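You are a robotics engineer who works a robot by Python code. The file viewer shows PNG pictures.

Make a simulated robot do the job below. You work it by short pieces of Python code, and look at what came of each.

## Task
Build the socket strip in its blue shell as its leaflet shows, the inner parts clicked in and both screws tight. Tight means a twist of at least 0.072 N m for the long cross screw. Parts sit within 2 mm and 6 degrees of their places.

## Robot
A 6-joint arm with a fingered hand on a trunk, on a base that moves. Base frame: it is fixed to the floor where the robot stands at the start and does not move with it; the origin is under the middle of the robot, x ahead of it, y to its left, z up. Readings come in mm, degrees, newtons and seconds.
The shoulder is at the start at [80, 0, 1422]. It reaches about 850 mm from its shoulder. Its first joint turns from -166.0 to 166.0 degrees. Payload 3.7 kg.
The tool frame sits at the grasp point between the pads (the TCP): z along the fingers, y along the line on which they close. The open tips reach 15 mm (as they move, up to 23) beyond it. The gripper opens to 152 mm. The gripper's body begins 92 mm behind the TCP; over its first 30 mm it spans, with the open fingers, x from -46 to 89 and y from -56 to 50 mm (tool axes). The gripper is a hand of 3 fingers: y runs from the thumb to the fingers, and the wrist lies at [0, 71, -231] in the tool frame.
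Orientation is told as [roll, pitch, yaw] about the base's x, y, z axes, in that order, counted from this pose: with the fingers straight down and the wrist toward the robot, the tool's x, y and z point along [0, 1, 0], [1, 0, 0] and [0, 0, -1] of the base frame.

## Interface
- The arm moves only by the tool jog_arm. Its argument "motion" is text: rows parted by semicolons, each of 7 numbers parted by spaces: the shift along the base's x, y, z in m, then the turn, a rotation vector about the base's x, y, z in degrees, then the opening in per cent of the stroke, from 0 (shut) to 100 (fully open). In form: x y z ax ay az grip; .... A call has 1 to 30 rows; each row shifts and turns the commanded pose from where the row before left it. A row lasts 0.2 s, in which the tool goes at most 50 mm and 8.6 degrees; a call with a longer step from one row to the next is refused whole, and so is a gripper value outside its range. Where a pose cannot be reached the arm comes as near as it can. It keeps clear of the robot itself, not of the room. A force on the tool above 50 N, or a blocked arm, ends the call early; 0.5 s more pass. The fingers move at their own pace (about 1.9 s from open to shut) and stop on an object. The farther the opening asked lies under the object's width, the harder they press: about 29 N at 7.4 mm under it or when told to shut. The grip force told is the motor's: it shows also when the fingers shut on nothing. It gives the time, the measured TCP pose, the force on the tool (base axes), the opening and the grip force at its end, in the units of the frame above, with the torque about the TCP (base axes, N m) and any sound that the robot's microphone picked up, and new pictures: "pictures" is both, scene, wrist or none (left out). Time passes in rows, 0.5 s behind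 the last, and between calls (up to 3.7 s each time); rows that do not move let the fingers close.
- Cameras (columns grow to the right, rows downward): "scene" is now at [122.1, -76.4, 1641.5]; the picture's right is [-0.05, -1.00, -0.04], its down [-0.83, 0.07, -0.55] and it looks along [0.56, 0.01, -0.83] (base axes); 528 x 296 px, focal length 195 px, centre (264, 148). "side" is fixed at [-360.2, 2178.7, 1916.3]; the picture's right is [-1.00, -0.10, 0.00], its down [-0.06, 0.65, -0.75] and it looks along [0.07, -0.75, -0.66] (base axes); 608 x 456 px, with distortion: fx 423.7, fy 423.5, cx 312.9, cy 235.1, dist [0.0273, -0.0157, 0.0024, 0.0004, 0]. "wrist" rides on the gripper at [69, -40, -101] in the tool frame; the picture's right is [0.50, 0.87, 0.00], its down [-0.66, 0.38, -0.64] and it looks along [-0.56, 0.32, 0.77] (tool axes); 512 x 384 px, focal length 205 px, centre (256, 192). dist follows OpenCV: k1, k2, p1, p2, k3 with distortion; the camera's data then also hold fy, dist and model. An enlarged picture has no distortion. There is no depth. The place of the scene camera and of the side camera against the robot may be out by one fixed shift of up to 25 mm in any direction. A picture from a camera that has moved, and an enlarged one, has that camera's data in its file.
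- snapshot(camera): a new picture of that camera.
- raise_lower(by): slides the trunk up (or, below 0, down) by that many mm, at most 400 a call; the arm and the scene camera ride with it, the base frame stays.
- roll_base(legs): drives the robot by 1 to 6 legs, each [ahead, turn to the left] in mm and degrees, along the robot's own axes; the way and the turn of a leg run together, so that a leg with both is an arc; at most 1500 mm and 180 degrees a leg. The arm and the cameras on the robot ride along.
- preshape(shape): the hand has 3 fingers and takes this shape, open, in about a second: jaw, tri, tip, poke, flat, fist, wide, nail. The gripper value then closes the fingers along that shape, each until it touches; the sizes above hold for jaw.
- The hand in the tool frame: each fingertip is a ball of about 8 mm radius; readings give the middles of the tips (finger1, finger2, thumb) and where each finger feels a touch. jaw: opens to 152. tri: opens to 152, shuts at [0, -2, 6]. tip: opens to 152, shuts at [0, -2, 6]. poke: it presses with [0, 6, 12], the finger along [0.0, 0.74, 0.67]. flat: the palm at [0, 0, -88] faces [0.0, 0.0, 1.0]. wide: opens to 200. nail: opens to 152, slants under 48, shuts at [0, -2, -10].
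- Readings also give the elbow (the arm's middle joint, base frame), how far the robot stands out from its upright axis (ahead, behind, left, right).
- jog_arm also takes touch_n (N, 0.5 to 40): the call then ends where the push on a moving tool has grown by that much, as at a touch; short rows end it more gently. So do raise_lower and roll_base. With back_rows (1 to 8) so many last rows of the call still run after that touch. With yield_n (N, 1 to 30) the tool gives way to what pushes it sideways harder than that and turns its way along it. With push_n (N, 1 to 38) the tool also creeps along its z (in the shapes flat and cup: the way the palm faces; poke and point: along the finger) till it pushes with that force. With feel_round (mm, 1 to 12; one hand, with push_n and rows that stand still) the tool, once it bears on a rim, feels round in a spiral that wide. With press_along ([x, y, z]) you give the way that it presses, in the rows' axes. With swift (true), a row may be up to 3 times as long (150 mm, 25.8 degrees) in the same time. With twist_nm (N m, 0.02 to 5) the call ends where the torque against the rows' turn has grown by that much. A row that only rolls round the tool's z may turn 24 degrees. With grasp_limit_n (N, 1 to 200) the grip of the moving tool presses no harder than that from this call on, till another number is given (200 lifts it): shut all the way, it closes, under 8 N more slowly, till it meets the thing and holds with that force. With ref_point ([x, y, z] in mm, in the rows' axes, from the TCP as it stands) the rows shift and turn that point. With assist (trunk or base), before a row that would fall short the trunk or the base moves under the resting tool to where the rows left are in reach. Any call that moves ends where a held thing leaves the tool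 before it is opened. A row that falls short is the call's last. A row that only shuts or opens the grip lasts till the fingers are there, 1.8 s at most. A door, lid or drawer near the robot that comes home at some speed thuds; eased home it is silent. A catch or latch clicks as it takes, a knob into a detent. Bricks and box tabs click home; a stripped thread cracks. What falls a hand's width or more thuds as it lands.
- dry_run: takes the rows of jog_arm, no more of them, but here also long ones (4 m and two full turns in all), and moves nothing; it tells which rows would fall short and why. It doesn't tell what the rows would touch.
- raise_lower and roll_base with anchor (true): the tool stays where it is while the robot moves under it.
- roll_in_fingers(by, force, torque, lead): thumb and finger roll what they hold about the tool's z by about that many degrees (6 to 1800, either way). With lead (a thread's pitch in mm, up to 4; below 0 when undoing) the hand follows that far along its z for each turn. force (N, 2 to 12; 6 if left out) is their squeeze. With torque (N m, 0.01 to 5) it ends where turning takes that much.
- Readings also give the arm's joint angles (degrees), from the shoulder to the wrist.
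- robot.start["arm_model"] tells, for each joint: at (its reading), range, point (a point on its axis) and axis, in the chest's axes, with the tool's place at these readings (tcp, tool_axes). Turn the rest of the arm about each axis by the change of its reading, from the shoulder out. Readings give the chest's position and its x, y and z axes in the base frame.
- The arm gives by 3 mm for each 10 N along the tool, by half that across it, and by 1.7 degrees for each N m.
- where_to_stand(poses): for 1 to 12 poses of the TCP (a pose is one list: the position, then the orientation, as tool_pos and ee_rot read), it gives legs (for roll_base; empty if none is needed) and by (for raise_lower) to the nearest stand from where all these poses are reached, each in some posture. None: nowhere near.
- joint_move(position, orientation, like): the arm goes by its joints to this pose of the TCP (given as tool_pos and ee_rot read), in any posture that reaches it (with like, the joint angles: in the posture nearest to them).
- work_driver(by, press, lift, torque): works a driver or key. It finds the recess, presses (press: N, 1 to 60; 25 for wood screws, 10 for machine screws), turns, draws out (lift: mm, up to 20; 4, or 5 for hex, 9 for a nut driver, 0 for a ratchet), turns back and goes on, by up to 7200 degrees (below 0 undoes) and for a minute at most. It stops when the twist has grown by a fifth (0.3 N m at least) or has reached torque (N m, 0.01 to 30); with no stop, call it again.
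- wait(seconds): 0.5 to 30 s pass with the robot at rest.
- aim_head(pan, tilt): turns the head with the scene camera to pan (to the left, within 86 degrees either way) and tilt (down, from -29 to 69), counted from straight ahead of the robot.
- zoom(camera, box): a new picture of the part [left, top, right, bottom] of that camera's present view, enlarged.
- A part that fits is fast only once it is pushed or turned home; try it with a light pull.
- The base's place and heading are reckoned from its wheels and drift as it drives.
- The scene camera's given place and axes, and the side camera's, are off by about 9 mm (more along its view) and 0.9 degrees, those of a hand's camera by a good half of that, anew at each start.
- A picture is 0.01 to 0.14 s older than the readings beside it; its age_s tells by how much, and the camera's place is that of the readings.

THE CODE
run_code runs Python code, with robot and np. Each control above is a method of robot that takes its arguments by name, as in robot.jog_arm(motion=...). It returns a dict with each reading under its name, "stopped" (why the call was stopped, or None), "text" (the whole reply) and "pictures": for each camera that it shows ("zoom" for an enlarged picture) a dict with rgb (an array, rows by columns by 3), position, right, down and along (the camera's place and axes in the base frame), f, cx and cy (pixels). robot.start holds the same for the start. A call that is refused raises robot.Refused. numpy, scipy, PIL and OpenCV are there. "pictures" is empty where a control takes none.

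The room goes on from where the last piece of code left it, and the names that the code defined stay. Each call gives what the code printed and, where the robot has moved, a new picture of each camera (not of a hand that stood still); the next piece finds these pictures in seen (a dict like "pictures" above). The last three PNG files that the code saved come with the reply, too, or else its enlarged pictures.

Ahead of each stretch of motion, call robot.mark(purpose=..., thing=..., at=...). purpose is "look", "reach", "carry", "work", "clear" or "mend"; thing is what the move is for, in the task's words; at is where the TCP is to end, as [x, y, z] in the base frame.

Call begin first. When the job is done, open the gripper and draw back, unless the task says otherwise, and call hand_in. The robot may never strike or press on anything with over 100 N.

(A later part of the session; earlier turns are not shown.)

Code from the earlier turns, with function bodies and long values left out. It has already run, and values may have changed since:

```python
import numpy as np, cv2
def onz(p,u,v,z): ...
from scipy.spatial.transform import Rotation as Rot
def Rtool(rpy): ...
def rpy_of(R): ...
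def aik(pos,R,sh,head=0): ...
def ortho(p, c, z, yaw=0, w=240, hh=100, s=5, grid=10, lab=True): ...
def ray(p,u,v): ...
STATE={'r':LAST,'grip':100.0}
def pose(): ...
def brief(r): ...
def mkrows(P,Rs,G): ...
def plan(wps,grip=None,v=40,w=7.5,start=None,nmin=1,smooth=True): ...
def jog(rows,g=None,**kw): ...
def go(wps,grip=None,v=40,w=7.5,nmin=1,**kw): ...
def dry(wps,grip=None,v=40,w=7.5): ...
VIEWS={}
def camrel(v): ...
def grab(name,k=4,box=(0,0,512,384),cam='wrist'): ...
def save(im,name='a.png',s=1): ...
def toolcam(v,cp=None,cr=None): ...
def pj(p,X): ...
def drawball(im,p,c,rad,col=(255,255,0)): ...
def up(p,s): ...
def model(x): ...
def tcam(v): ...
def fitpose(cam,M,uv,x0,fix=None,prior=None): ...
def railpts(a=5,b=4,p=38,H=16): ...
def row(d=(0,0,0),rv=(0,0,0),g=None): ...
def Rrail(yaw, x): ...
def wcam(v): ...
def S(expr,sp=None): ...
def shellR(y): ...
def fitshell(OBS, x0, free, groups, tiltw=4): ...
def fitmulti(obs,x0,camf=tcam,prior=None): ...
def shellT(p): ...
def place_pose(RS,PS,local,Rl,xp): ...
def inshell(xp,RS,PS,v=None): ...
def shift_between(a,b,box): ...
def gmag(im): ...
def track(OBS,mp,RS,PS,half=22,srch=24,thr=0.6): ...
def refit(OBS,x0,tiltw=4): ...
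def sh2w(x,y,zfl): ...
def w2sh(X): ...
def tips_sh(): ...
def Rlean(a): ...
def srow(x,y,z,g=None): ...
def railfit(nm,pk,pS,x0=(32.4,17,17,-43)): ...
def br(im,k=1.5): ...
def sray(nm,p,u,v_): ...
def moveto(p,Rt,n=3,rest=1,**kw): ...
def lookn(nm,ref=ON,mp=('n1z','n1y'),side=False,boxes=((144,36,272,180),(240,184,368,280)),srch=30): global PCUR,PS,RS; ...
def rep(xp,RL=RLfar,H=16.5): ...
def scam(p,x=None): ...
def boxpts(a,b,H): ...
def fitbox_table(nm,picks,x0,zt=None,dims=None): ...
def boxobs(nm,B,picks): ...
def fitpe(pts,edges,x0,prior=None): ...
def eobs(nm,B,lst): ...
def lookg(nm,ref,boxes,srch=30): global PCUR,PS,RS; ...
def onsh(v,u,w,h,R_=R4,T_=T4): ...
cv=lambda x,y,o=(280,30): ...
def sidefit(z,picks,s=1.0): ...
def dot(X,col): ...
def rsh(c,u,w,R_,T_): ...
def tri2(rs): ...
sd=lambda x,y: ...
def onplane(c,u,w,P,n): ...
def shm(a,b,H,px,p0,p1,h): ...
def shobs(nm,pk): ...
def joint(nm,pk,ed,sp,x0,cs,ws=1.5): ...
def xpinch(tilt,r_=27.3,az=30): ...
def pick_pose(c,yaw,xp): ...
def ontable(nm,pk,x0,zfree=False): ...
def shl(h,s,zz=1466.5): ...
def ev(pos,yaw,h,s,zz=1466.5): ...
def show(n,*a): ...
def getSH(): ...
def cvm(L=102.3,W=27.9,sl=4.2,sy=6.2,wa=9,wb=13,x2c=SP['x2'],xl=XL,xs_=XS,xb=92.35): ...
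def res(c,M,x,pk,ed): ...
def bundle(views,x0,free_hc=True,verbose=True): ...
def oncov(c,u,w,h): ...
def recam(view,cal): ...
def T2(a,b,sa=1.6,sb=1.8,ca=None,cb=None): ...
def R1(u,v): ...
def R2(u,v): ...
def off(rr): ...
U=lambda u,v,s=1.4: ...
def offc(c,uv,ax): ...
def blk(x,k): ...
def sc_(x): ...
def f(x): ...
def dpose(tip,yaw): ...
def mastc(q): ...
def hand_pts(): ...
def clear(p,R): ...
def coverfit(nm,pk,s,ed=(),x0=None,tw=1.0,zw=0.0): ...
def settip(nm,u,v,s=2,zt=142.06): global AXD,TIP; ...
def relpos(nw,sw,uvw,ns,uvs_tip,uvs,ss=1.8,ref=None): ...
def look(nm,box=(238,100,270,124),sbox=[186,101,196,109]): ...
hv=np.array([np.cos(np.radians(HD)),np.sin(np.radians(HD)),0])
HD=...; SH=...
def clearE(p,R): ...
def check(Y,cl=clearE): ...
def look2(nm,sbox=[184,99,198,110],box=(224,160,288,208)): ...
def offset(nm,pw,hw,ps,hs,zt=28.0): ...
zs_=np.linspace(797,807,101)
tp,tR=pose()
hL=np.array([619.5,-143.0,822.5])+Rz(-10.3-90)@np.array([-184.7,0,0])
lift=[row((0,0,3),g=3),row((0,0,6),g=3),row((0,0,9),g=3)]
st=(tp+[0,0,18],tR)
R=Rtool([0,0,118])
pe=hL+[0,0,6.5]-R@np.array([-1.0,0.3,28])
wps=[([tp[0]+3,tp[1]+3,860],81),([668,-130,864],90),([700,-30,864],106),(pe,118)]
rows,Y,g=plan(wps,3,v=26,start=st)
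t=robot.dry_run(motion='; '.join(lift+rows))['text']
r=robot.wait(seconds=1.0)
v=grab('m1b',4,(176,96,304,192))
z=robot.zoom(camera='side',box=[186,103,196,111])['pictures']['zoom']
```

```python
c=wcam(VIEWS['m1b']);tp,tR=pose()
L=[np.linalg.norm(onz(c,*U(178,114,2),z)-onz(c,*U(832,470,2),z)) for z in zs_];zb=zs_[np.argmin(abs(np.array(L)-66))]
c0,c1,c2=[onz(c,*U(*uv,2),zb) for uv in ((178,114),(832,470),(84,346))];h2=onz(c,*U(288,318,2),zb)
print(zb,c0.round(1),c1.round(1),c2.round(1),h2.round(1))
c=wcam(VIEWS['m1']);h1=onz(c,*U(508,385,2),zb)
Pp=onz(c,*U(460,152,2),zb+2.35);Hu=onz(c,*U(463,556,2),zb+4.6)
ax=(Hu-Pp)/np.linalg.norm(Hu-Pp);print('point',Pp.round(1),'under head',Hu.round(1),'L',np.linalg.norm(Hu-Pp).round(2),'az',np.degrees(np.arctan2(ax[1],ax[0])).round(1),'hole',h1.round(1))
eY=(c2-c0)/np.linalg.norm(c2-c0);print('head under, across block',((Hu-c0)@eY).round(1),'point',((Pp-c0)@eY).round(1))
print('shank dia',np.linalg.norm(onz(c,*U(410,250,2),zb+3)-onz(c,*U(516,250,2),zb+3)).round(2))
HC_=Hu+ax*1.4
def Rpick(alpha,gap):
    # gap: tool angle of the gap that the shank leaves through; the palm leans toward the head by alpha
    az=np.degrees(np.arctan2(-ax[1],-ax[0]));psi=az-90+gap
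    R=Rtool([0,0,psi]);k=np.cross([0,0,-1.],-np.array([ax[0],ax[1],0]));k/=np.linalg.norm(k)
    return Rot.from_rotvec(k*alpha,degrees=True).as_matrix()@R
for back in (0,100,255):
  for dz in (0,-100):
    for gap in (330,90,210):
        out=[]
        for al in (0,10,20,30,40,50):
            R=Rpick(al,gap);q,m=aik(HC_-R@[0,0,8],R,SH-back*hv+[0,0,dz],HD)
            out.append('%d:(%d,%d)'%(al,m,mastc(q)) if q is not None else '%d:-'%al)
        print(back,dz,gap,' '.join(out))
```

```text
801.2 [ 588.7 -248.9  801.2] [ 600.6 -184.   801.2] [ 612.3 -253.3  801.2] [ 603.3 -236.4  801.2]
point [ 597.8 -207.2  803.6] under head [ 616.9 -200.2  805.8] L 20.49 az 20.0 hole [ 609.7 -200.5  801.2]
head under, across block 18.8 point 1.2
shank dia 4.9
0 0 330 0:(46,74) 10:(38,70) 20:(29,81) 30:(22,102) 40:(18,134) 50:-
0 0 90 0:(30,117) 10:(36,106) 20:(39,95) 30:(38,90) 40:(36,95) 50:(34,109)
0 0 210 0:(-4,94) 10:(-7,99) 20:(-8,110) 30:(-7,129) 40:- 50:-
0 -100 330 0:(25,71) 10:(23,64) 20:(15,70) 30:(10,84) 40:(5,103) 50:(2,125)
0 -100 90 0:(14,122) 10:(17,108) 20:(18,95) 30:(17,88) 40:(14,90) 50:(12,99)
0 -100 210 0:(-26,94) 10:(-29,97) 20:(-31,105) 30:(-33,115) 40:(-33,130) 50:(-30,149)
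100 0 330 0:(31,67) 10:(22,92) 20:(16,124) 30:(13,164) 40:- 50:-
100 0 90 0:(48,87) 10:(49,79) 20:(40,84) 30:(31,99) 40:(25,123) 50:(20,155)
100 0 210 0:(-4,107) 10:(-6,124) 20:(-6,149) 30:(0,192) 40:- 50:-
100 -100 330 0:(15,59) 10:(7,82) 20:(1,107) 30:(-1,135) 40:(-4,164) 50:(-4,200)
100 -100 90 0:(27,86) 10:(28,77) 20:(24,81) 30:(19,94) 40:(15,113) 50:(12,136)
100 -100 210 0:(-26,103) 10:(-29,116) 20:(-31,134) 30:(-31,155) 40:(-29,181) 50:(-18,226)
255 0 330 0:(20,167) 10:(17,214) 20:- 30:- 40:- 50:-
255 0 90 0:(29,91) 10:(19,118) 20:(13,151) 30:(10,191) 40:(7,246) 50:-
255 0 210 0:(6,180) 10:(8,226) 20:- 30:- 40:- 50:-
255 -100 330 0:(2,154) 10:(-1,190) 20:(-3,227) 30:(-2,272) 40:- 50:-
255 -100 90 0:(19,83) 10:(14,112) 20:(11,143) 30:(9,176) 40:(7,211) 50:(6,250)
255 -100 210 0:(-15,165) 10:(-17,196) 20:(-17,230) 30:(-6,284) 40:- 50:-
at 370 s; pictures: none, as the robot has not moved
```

```python
def Rfin(tilt,phi,gap):
    # the hand points along azimuth phi, tilted from straight down, with the shank's gap underneath
    psi=(phi+180)-90+gap;R=Rtool([0,0,psi]);d=np.array([np.cos(np.radians(phi)),np.sin(np.radians(phi)),0])
    k=np.cross([0,0,-1.],d);k/=np.linalg.norm(k);return Rot.from_rotvec(k*tilt,degrees=True).as_matrix()@R
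for back in (0,60,120,255):
  for gap in (330,90):
    for tilt in (50,60):
        out=[]
        for phi in range(-180,180,15):
            R=Rfin(tilt,phi,gap);ms=[]
            for h in (14,34):
                q,m=aik(hL+[0,0,h]-R@[0,0,7],R,SH-back*hv,HD);ms.append((m,mastc(q) if q is not None else -99))
            m=min(a for a,b in ms);mc=min(b for a,b in ms)
            if m>3 and mc>0: out.append('%d(%d,%d)'%(phi,m,mc))
        print(back,gap,tilt,' '.join(out))
```

```text
0 330 50 -180(14,145) -165(10,163) -150(7,177) -135(4,184) 0(4,21) 15(11,13) 30(19,42) 90(3,80) 105(7,75) 120(11,78) 135(17,88) 150(21,105) 165(17,124)
0 330 60 -180(14,184) -165(12,210) -150(5,230) -120(6,237) 0(3,49) 15(7,61) 30(8,122) 60(13,170) 75(9,120) 90(8,96) 105(10,87) 120(13,92) 135(18,106) 150(19,129) 165(16,156)
0 90 50 
0 90 60 
60 330 50 -180(20,195) -165(17,223) -150(13,244) -135(9,257) -120(9,259) -105(5,248) 0(9,32) 75(12,17) 135(9,108) 150(17,136) 165(24,166)
60 330 60 -15(3,78) 0(10,46) 15(19,17) 120(5,103) 135(12,131) 150(20,166) 165(4,208)
60 90 50 -15(7,72) 0(14,53) 15(22,44) 30(32,51) 45(20,96) 60(13,87) 75(6,89)
60 90 60 0(4,77) 15(6,81) 45(6,108) 60(3,95)
120 330 50 -15(5,110) 0(12,70) 15(24,32) 75(43,13) 90(13,47) 135(4,144) 150(14,181) 165(17,221)
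120 330 60 -45(5,220) -30(4,166) -15(8,118) 0(15,74) 15(27,33) 75(11,31) 135(9,170)
120 90 50 -30(9,144) -15(19,94) 0(31,52) 15(43,7) 45(42,23) 60(33,63) 75(20,91) 90(10,124)
120 90 60 0(18,81) 15(29,39) 45(30,52) 60(20,84)
255 330 50 -15(11,251) 0(21,196) 15(30,152) 30(43,118) 45(57,96) 60(57,93) 75(55,108) 90(37,137) 105(10,173)
255 330 60 0(23,195) 15(37,143) 30(48,103) 45(52,80) 60(52,82) 75(47,105) 90(13,141)
255 90 50 0(18,152) 15(31,105) 45(19,90) 60(26,123)
255 90 60 45(8,119)
at 370 s; pictures: none, as the robot has not moved
```

```python
GAP=np.array([np.cos(np.radians(330)),np.sin(np.radians(330)),0])
RP=Rpick(35,330);HT=5.4*GAP+[0,0,9.15]
pP=HC_-RP@HT;print(pP.round(1),rpy_of(RP).round(1),HC_.round(1))
def fing(r):
    P=[]
    for a in (30,150,270):
        u=np.array([np.cos(np.radians(a)),np.sin(np.radians(a)),0])
        P+=[(u*(r+1.5)+[0,0,6],8.5),(u*(r+21.5)+[0,0,-7],10),(u*(44+0.75*r)+[0,0,-36],11)]
    return P
print([round((pP+RP@a)[2]-r_-780.5,1) for a,r_ in fing(17)])
def slerp_rows(p0,R0,pts,g,n):
    """pts: list of (fraction, position); the turn runs evenly to the last pose"""
    pass
from scipy.spatial.transform import Slerp
def path(poses,g,v=25,w=6.0):
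    p0,R0=pose();Ps=np.array([p0]+[np.array(p,float) for p,_ in poses]);Rs=Rot.from_matrix([R0]+[R for _,R in poses])
    seg=np.maximum(np.linalg.norm(np.diff(Ps,axis=0),axis=1)/v,np.degrees((Rs[1:]*Rs[:-1].inv()).magnitude())/w)+1e-6
    T=np.r_[0,np.cumsum(seg)];n=int(np.ceil(T[-1]+1));wt=np.ones(n)
    if n>=3: wt[0]=wt[-1]=0.5
    s=np.clip(np.r_[0,np.cumsum(wt)]/wt.sum()*T[-1],0,T[-1])
    P=np.stack([np.interp(s,T,Ps[:,j]) for j in range(3)],1);R=Slerp(T,Rs)(s).as_matrix()
    return mkrows(P,list(R),[g]*(n+1)),P,R
rows,P_,R_=path([(tp+[6,1,6],Rpick(10,330)),(pP+[0,0,16],RP)],12)
for p,R in zip(P_,R_):
    q,m=aik(p,R,SH,HD);print(p.round(0),q[[0,1,3,4,5,6]].round(0),round(m),round(mastc(q)),'low',round(min((p+R@a)[2]-r_ for a,r_ in fing(17)),1),int(clearE(p,R)))
print(robot.dry_run(motion='; '.join(rows+[row((0,0,-17),g=12)]))['text'])
```

```text
[ 627.3 -196.5  810.4] [31.2 16.7 84.7] [ 618.2 -199.8  806. ]
[np.float64(21.7), np.float64(36.6), np.float64(64.6), np.float64(5.8), np.float64(3.5), np.float64(15.8), np.float64(21.7), np.float64(36.6), np.float64(64.6)]
[ 611. -200.  843.] [  78.  -22.  106.  -38.  -68. -108.] 41 74 low 828.6 105
[ 612. -200.  845.] [  74.  -21.  105.  -41.  -72. -106.] 42 70 low 829.5 103
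[ 616. -199.  849.] [  68.  -18.  103.  -45.  -80. -104.] 35 66 low 831.3 99
[ 619. -199.  845.] [  63.  -14.   97.  -49.  -86. -102.] 29 69 low 825.8 91
[ 621. -198.  840.] [  59.  -11.   91.  -52.  -90. -100.] 25 77 low 819.0 81
[ 624. -197.  834.] [ 55.  -7.  83. -55. -94. -98.] 21 90 low 812.2 72
[ 626. -197.  829.] [ 53.  -2.  73. -57. -96. -96.] 19 105 low 804.5 63
[ 627. -196.  826.] [ 52.   0.  68. -58. -97. -95.] 18 115 low 800.0 59
every row is in reach
fingertips at the last pose, as now bent (base frame): [[615.0, -191.0, 807.0], [630.0, -195.0, 798.0], [621.0, -207.0, 807.0]]
at 370 s; pictures: scene, wrist, side
```

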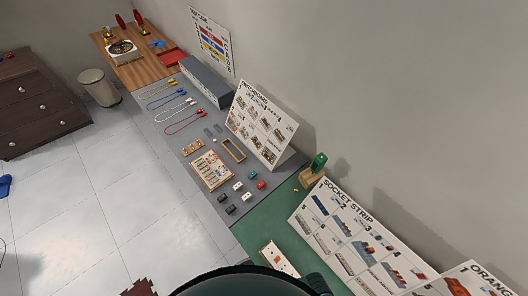

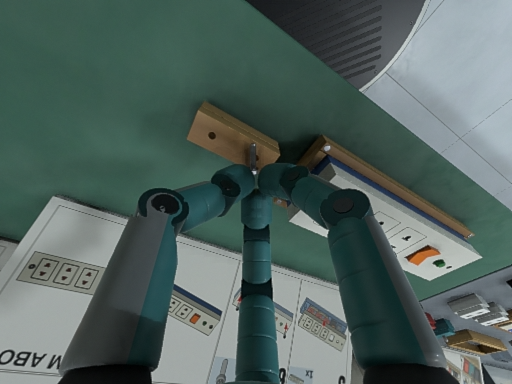

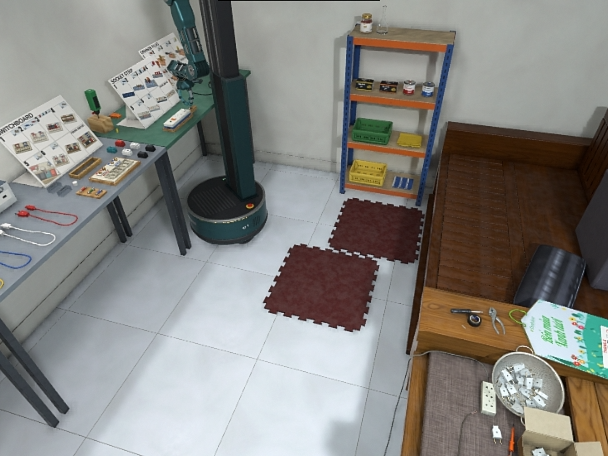

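```python
robot.mark(purpose='mend',thing='second cross screw',at=[627,-196,810])
r=jog(rows)
v=grab('n1',4,(192,132,320,228)); save(v['rgb'],'a.png',2)
z=robot.zoom(camera='side',box=[176,98,200,116])['pictures']['zoom'];VIEWS['n1s']=z;save(z['rgb'],'b.png',1.8)
```

```text
time_s: 372.0
tool_pos: [626.8, -196.9, 826.3]
ee_rot: [30.8, 16.8, 84.6]
force: [-0.9, -0.8, 0.8]
ft_torque: [0.01, 0.02, 0.0]
grip_width: 18.0
grip_force: 0.1
fingertips: [[15.1, 9.0, 5.6], [-15.2, 10.4, 6.7], [0.1, -17.0, 5.8]]
joint angles: [52.5, -0.2, 0.0, 68.6, -58.3, -96.5, -95.2]
joints allow a turn about the tool's z of: [40.0, -60.0]
at 372 s; pictures: scene, wrist, side, a.png, b.png
```

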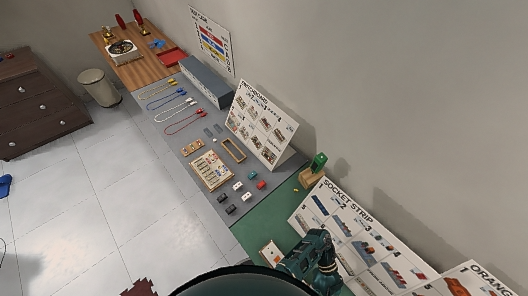

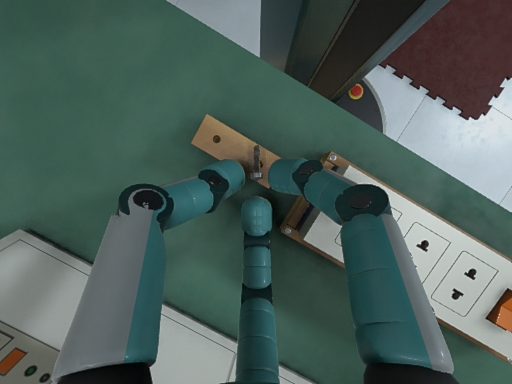

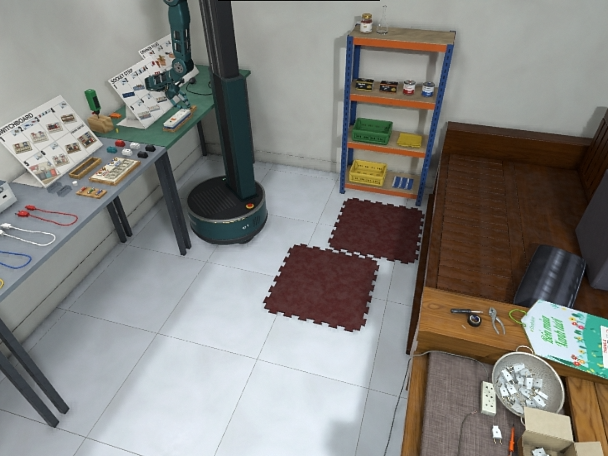

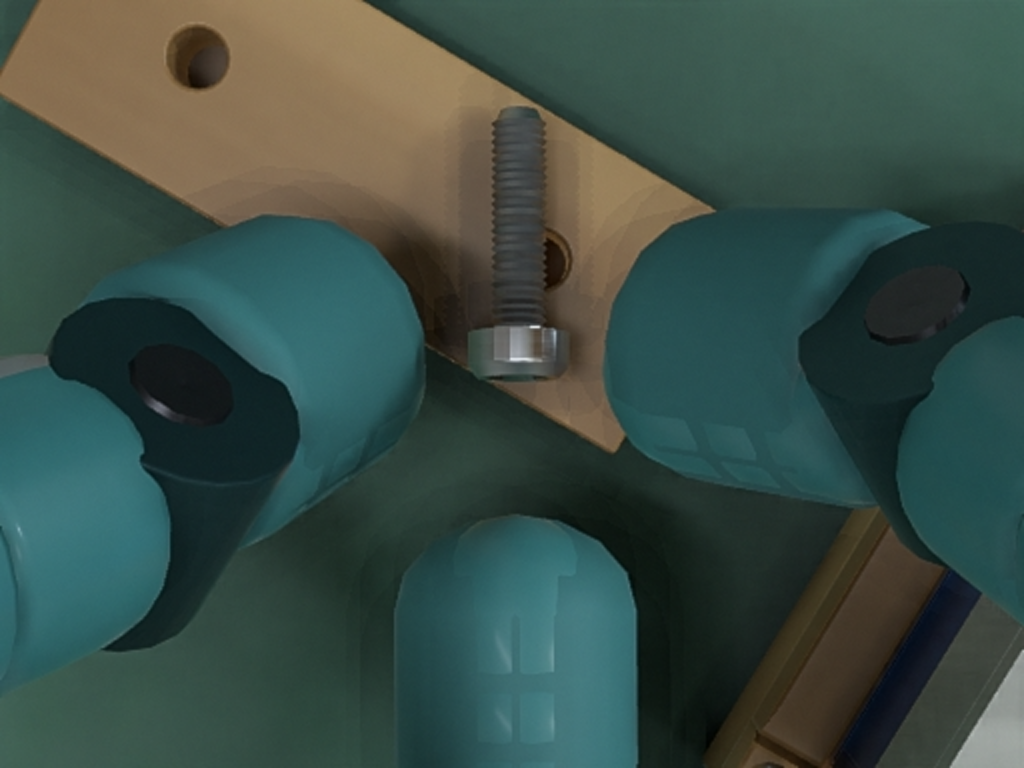

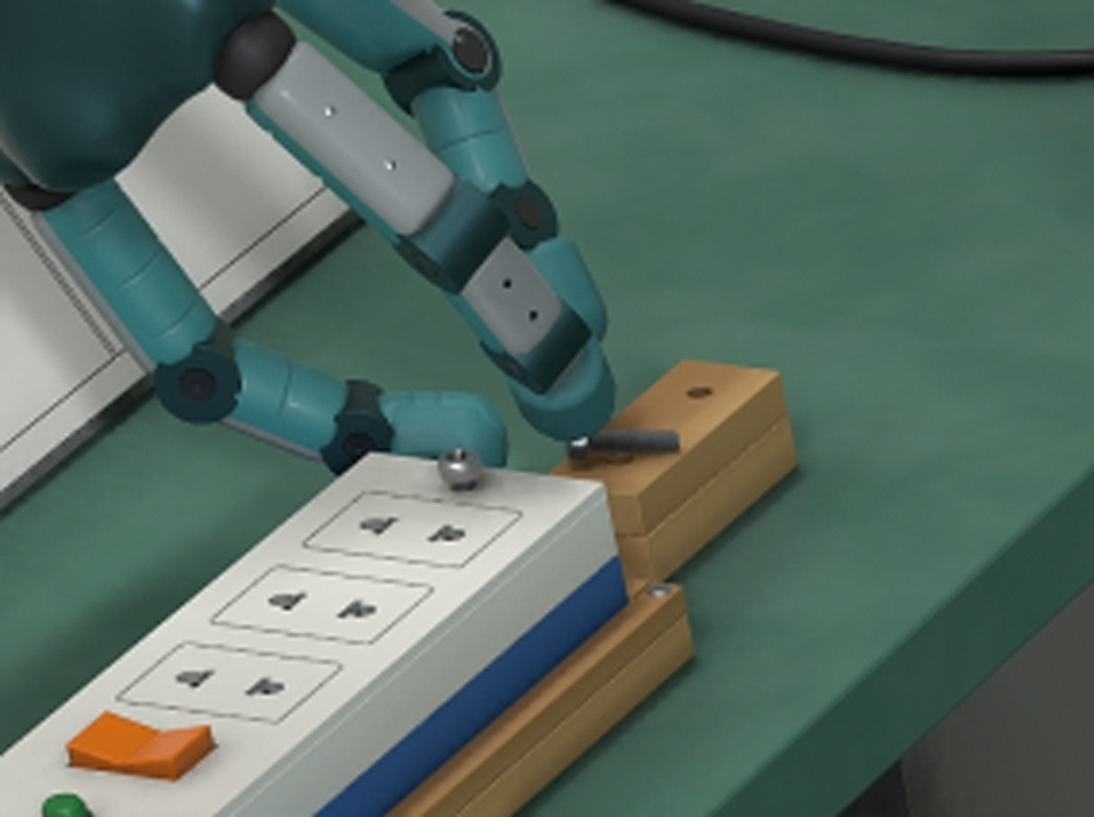

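```python
c=wcam(VIEWS['n1']);ct=tcam(VIEWS['n1']);tp,tR=pose()
L=[np.linalg.norm(onz(c,*U(0,92,2),z)-onz(c,*U(614,454,2),z)) for z in zs_];zb=zs_[np.argmin(abs(np.array(L)-66))];print('block top',zb)
a=onz(ct,*U(425,368,2),6);b=onz(ct,*U(606,368,2),6);hg=(a+b)/2;print('hinge now',hg.round(2),'g',hg@GAP,'slot',np.linalg.norm(a-b))
band=onz(c,*U(519,342,2),zb+4.65);pt=onz(c,*U(518,108,2),zb+2.4);print('band',band.round(1),'az',np.degrees(np.arctan2(*(band-pt)[1::-1])))
dr=(np.linalg.norm(a-b)-8.3)/np.sqrt(3);hc=tp+tR@(hg-GAP*dr/2);print('dr',dr,'hinge shut',hc.round(1))
d=band+[0,0,3.85]-hc;print(d.round(2))
r=jog([row((d[0]*0.6,d[1]*0.6,-4),g=12),row((d[0]*0.4,d[1]*0.4,-4),g=12),row((0,0,d[2]+8+3),g=12)]+[row((0,0,-1.2),g=12)]*5,touch_n=1.8)
v=grab('n2',4,(192,132,320,228)); save(v['rgb'],'a.png',2)
z=robot.zoom(camera='side',box=[176,98,200,116])['pictures']['zoom'];VIEWS['n2s']=z;save(z['rgb'],'b.png',1.8)
```

```text
block top 799.7
hinge now [ 7.01 -3.66  6.  ] g 7.90291928772999 slot 14.062206250397942
band [ 615.6 -200.3  804.4] az 20.30979265367637
dr 3.326811329793396 hinge shut [ 618.7 -199.5  824.9]
[ -3.04  -0.83 -16.71]
time_s: 373.5
tool_pos: [622.3, -197.3, 812.4]
ee_rot: [31.0, 16.7, 84.6]
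force: [-0.2, 1.4, 0.7]
ft_torque: [0.01, 0.0, -0.01]
grip_width: 18.0
grip_force: 0.0
fingertips: [[16.1, 9.6, 6.9], [-15.2, 10.4, 6.7], [0.1, -17.0, 5.8]]
touch: [[11.5, 12.6, 15.9], -, -]
joint angles: [52.8, 0.8, 0.0, 64.0, -58.1, -94.4, -92.4]
joints allow a turn about the tool's z of: [80.0, -70.0]
stopped in row 5: the force on the tool changed by as much as was asked; the commanded pose now lies on the row's line, as far along as the tool got
at 373 s; pictures: scene, wrist, side, a.png, b.png
```

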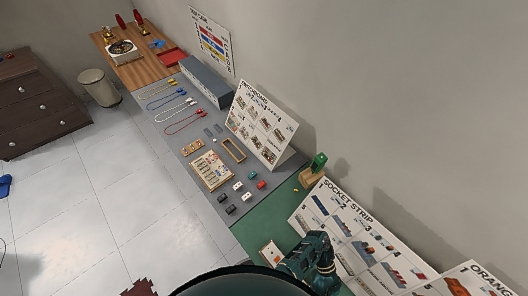

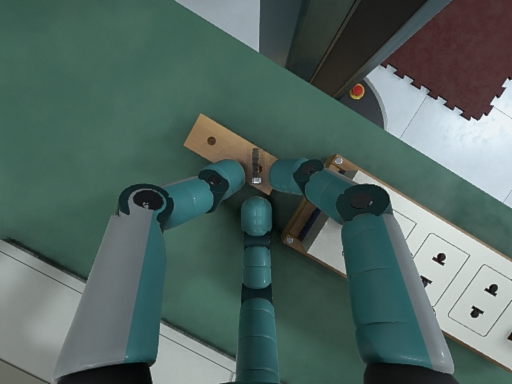

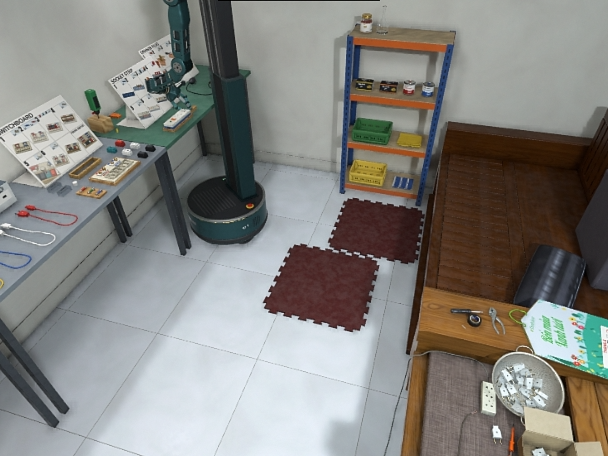

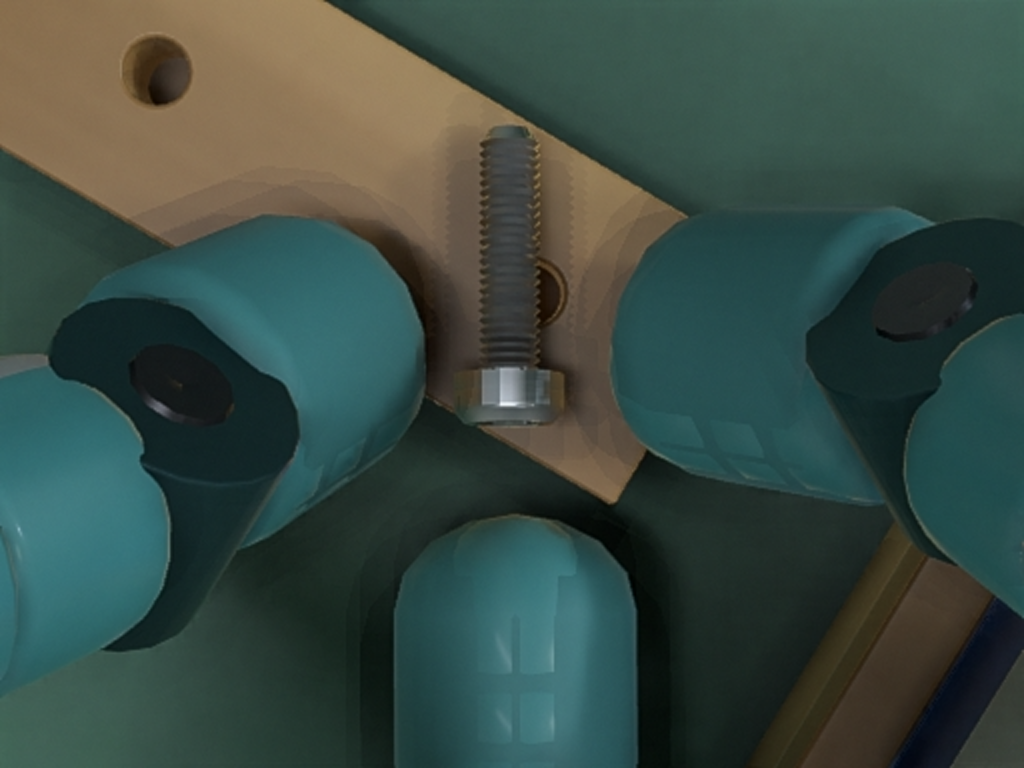

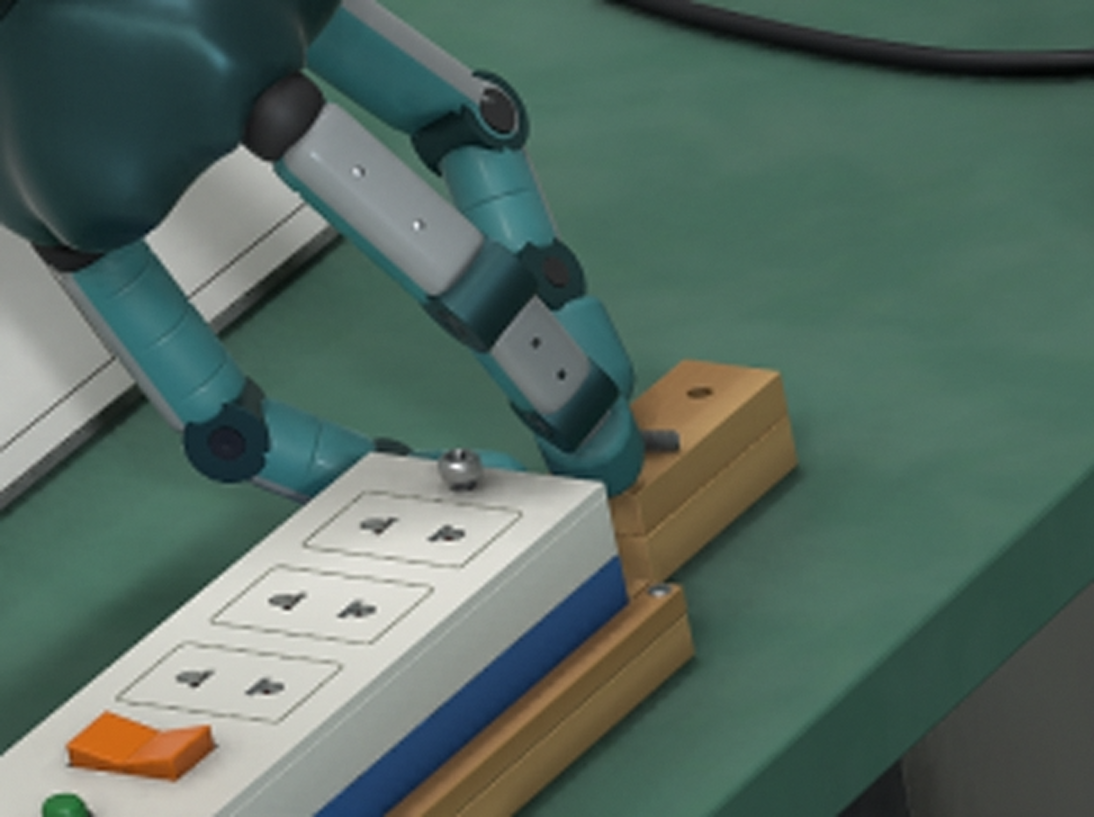

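```python
r=jog([row((0.15,-0.4,0.5),g=12),row(g=5),row(g=5),row(g=5)],grasp_limit_n=5)
v=grab('n3',4,(192,132,320,228)); save(v['rgb'],'a.png',2)
z=robot.zoom(camera='side',box=[176,98,200,116])['pictures']['zoom'];VIEWS['n3s']=z;save(z['rgb'],'b.png',1.8)
```

```text
time_s: 375.3
tool_pos: [624.9, -197.9, 813.2]
ee_rot: [30.9, 16.7, 84.5]
force: [1.2, -0.1, 0.7]
mean force: [1.55, -0.36, 0.68]
ft_torque: [-0.04, -0.04, -0.02]
grip_width: 10.4
grip_force: 3.9
fingertips: [[10.0, 5.5, 4.0], [-8.0, 4.8, 5.2], [0.1, -9.6, 4.4]]
touch: [[6.3, 2.2, 7.7], [-4.2, 7.2, 13.9], [2.0, -3.7, 8.5]]
joint angles: [52.8, 0.7, 0.0, 64.3, -58.1, -94.5, -92.5]
joints allow a turn about the tool's z of: [60.0, -70.0]
at 375 s; pictures: scene, wrist, side, a.png, b.png
```

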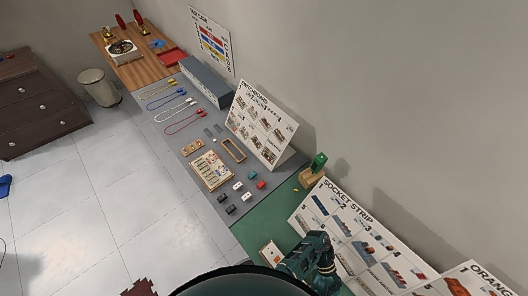

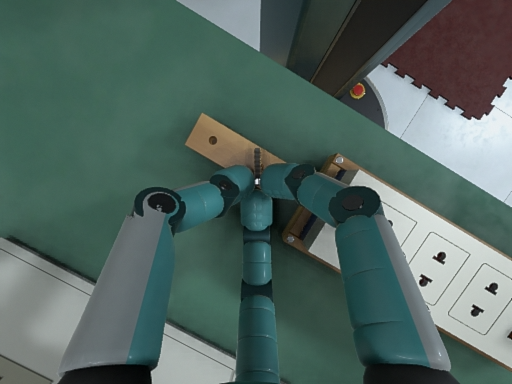

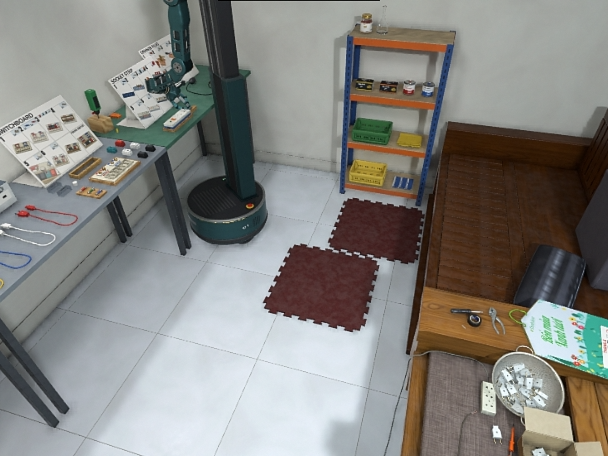

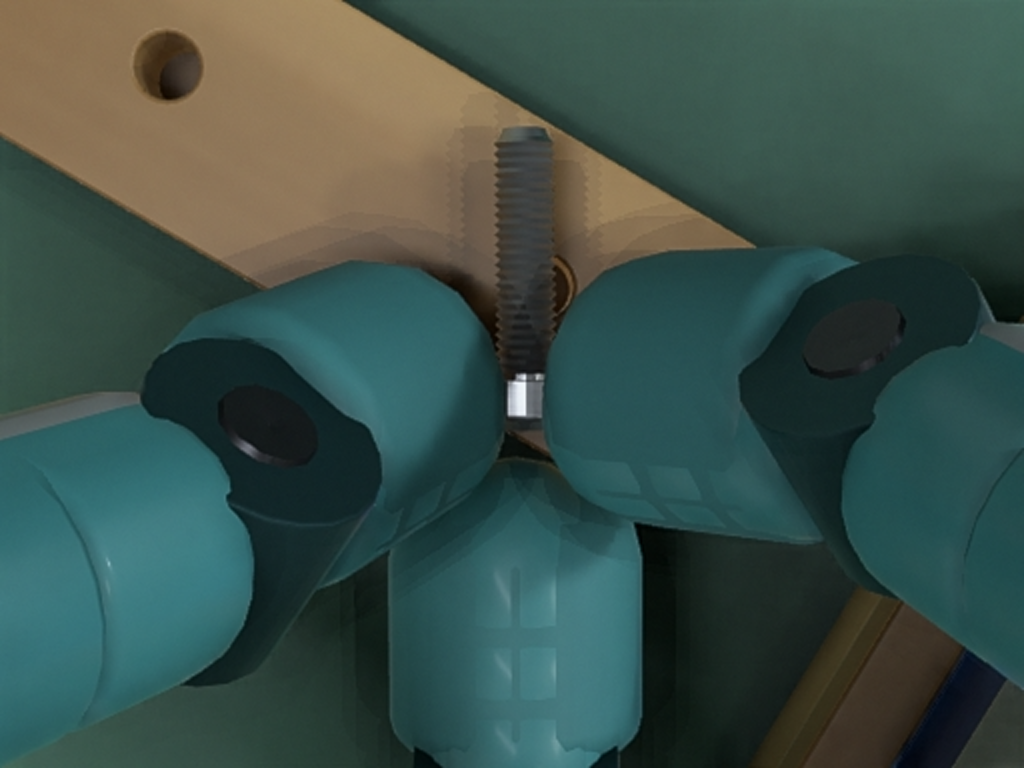

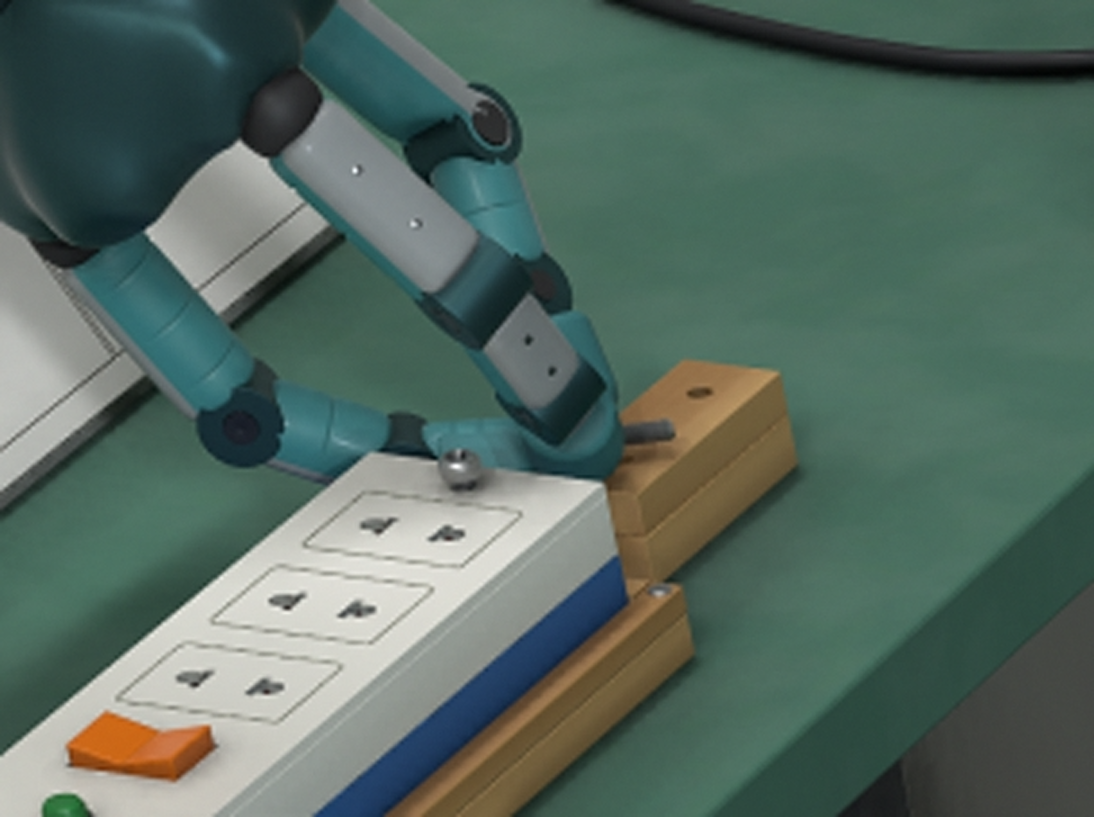

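```python
look2('c0')
v=grab('c0w',2,(0,0,512,384)); save(v['rgb'],'c.png',1)
print(STATE['grip'], pose())
```

```text
5.0 (array([ 624.9, -197.9,  813.2]), array([[-0.84,  0.09, -0.53],
       [ 0.23,  0.95, -0.2 ],
       [ 0.49, -0.29, -0.82]]))
at 375 s; pictures: a.png, b.png, c.png
```

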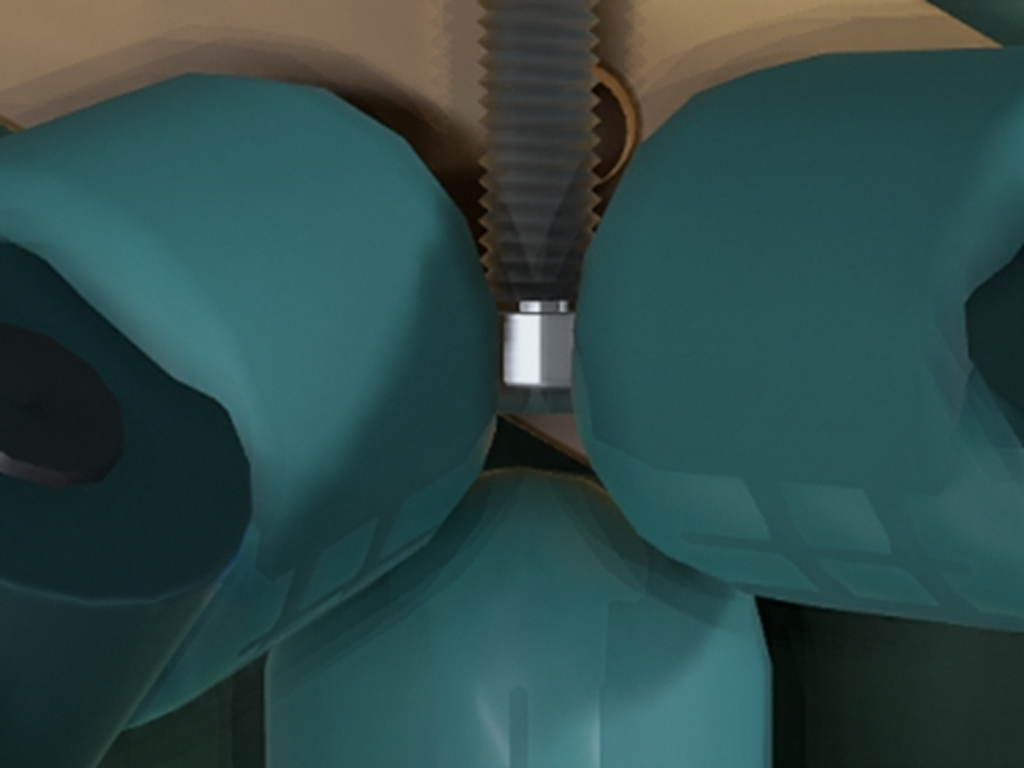

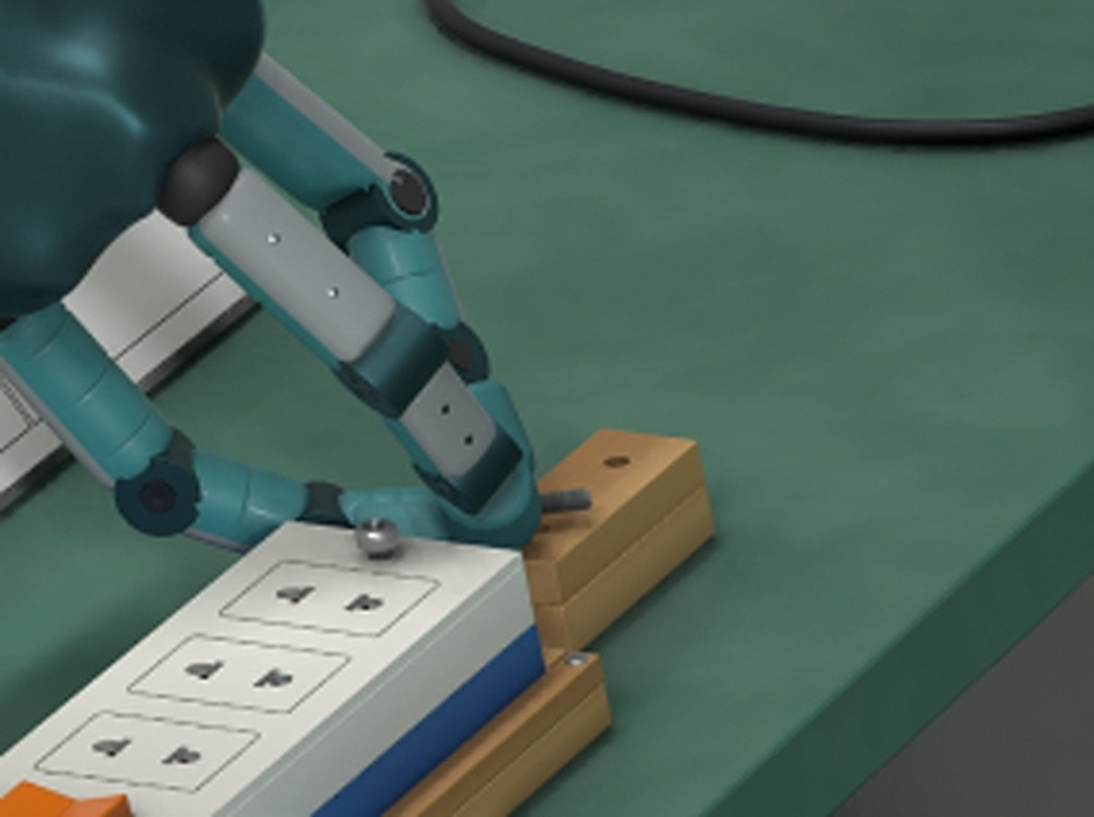

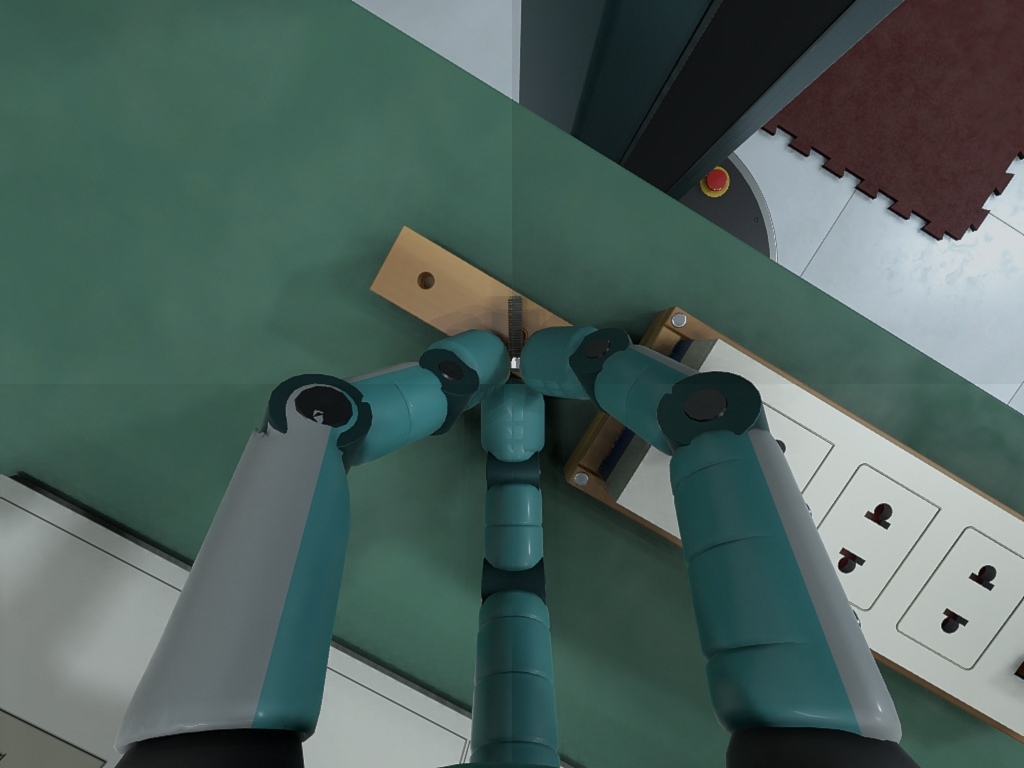

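```python
robot.mark(purpose='mend',thing='second cross screw',at=[625.2,-197.8,815.5])
rows=[row((0.08,0.03,0.4),g=5)]*6
r=jog(rows)
print(r['touch'],r['fingertips'],r['grip_width'],r['grip_force'])
look2('c1')
```

```text
time_s: 376.8
tool_pos: [623.9, -197.7, 816.1]
ee_rot: [30.7, 16.9, 84.5]
force: [2.1, -1.7, 0.4]
ft_torque: [-0.01, -0.04, -0.03]
grip_width: 8.4
grip_force: 3.9
fingertips: [[9.2, 5.5, 4.4], [-6.9, 3.7, 4.7], [0.2, -9.4, 4.8]]
touch: [[3.0, 2.0, 7.5], [-2.8, 4.8, 10.7], -]
joint angles: [52.7, 0.5, 0.0, 65.2, -58.1, -94.9, -93.0]
joints allow a turn about the tool's z of: [50.0, -70.0]
[[3.0, 2.0, 7.5], [-2.8, 4.8, 10.7], None] [[9.2, 5.5, 4.4], [-6.9, 3.7, 4.7], [0.2, -9.4, 4.8]] 8.4 3.9
at 377 s; pictures: scene, wrist, side, a.png, b.png
```

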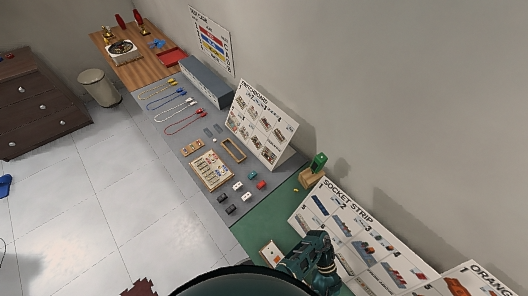

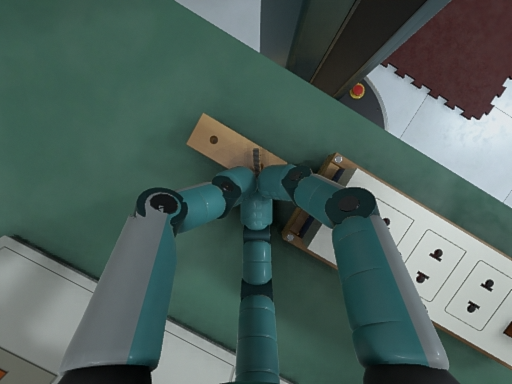

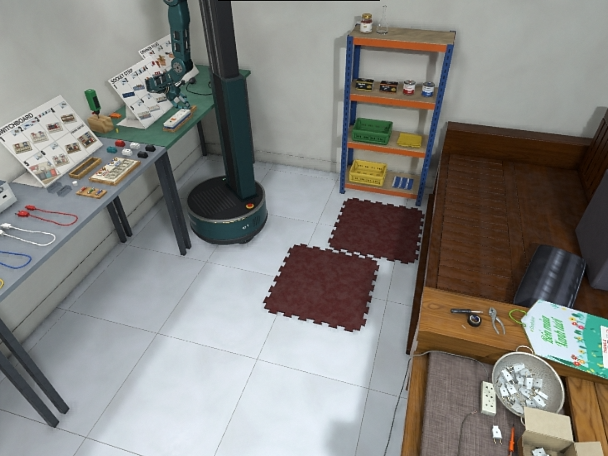

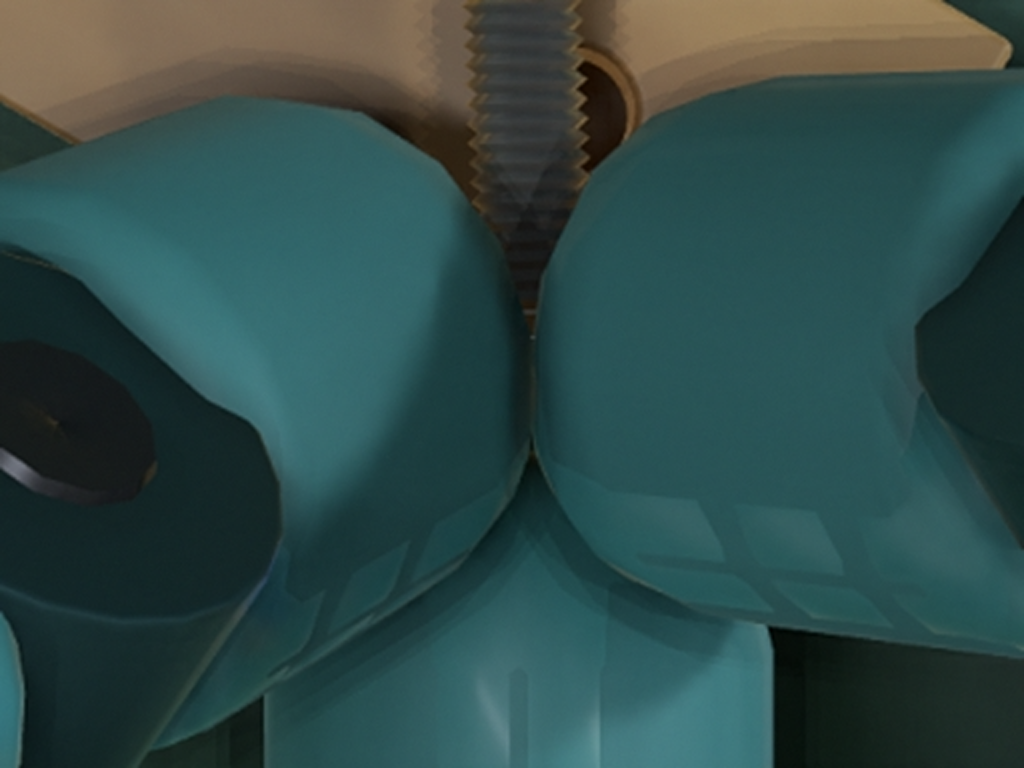

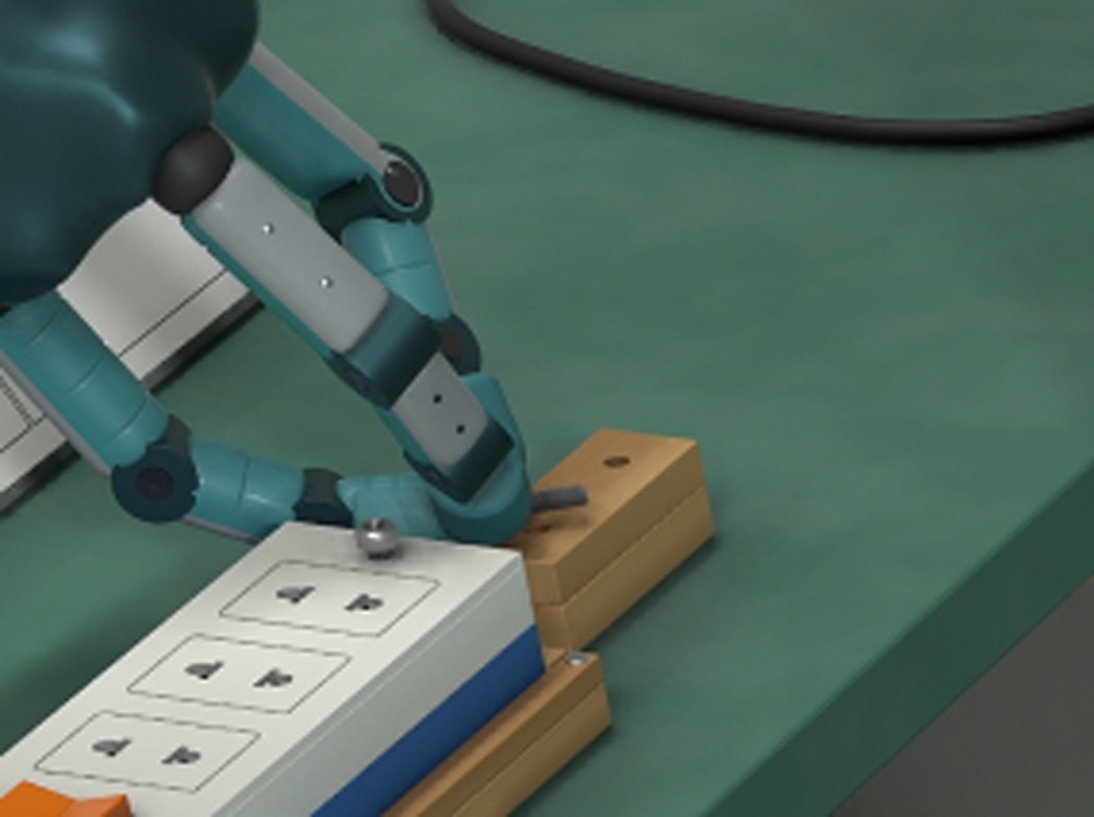

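```python
robot.mark(purpose='mend',thing='second cross screw',at=[624.5,-197.7,816])
r=jog([row(g=7.5),row(g=10),row(g=12.5),row(g=15)])
print(r['touch'],r['fingertips'],r['grip_width'],r['grip_force'])
look2('c2')
v=grab('c2w',4,(160,100,352,244)); save(v['rgb'],'c.png',1)
tp,tR=pose()
for t in r['fingertips']: print((tp+tR@np.array(t)).round(1))
```

```text
time_s: 378.3
tool_pos: [623.7, -197.6, 816.1]
ee_rot: [30.8, 16.7, 84.6]
force: [0.2, -0.5, -0.9]
mean force: [0.8, -0.42, 0.12]
ft_torque: [0.01, 0.01, -0.02]
grip_width: 21.8
grip_force: 0.1
fingertips: [[17.2, 9.7, 6.3], [-17.5, 9.7, 5.9], [0.5, -20.3, 5.9]]
joint angles: [52.7, 0.6, 0.0, 65.1, -58.1, -94.9, -93.1]
joints allow a turn about the tool's z of: [50.0, -70.0]
Traceback (most recent call last):
  File "code278", line 4, in <module>
    print(r['touch'],r['fingertips'],r['grip_width'],r['grip_force'])
          ~^^^^^^^^^
KeyError: 'touch'
at 378 s; pictures: scene, wrist, side
```

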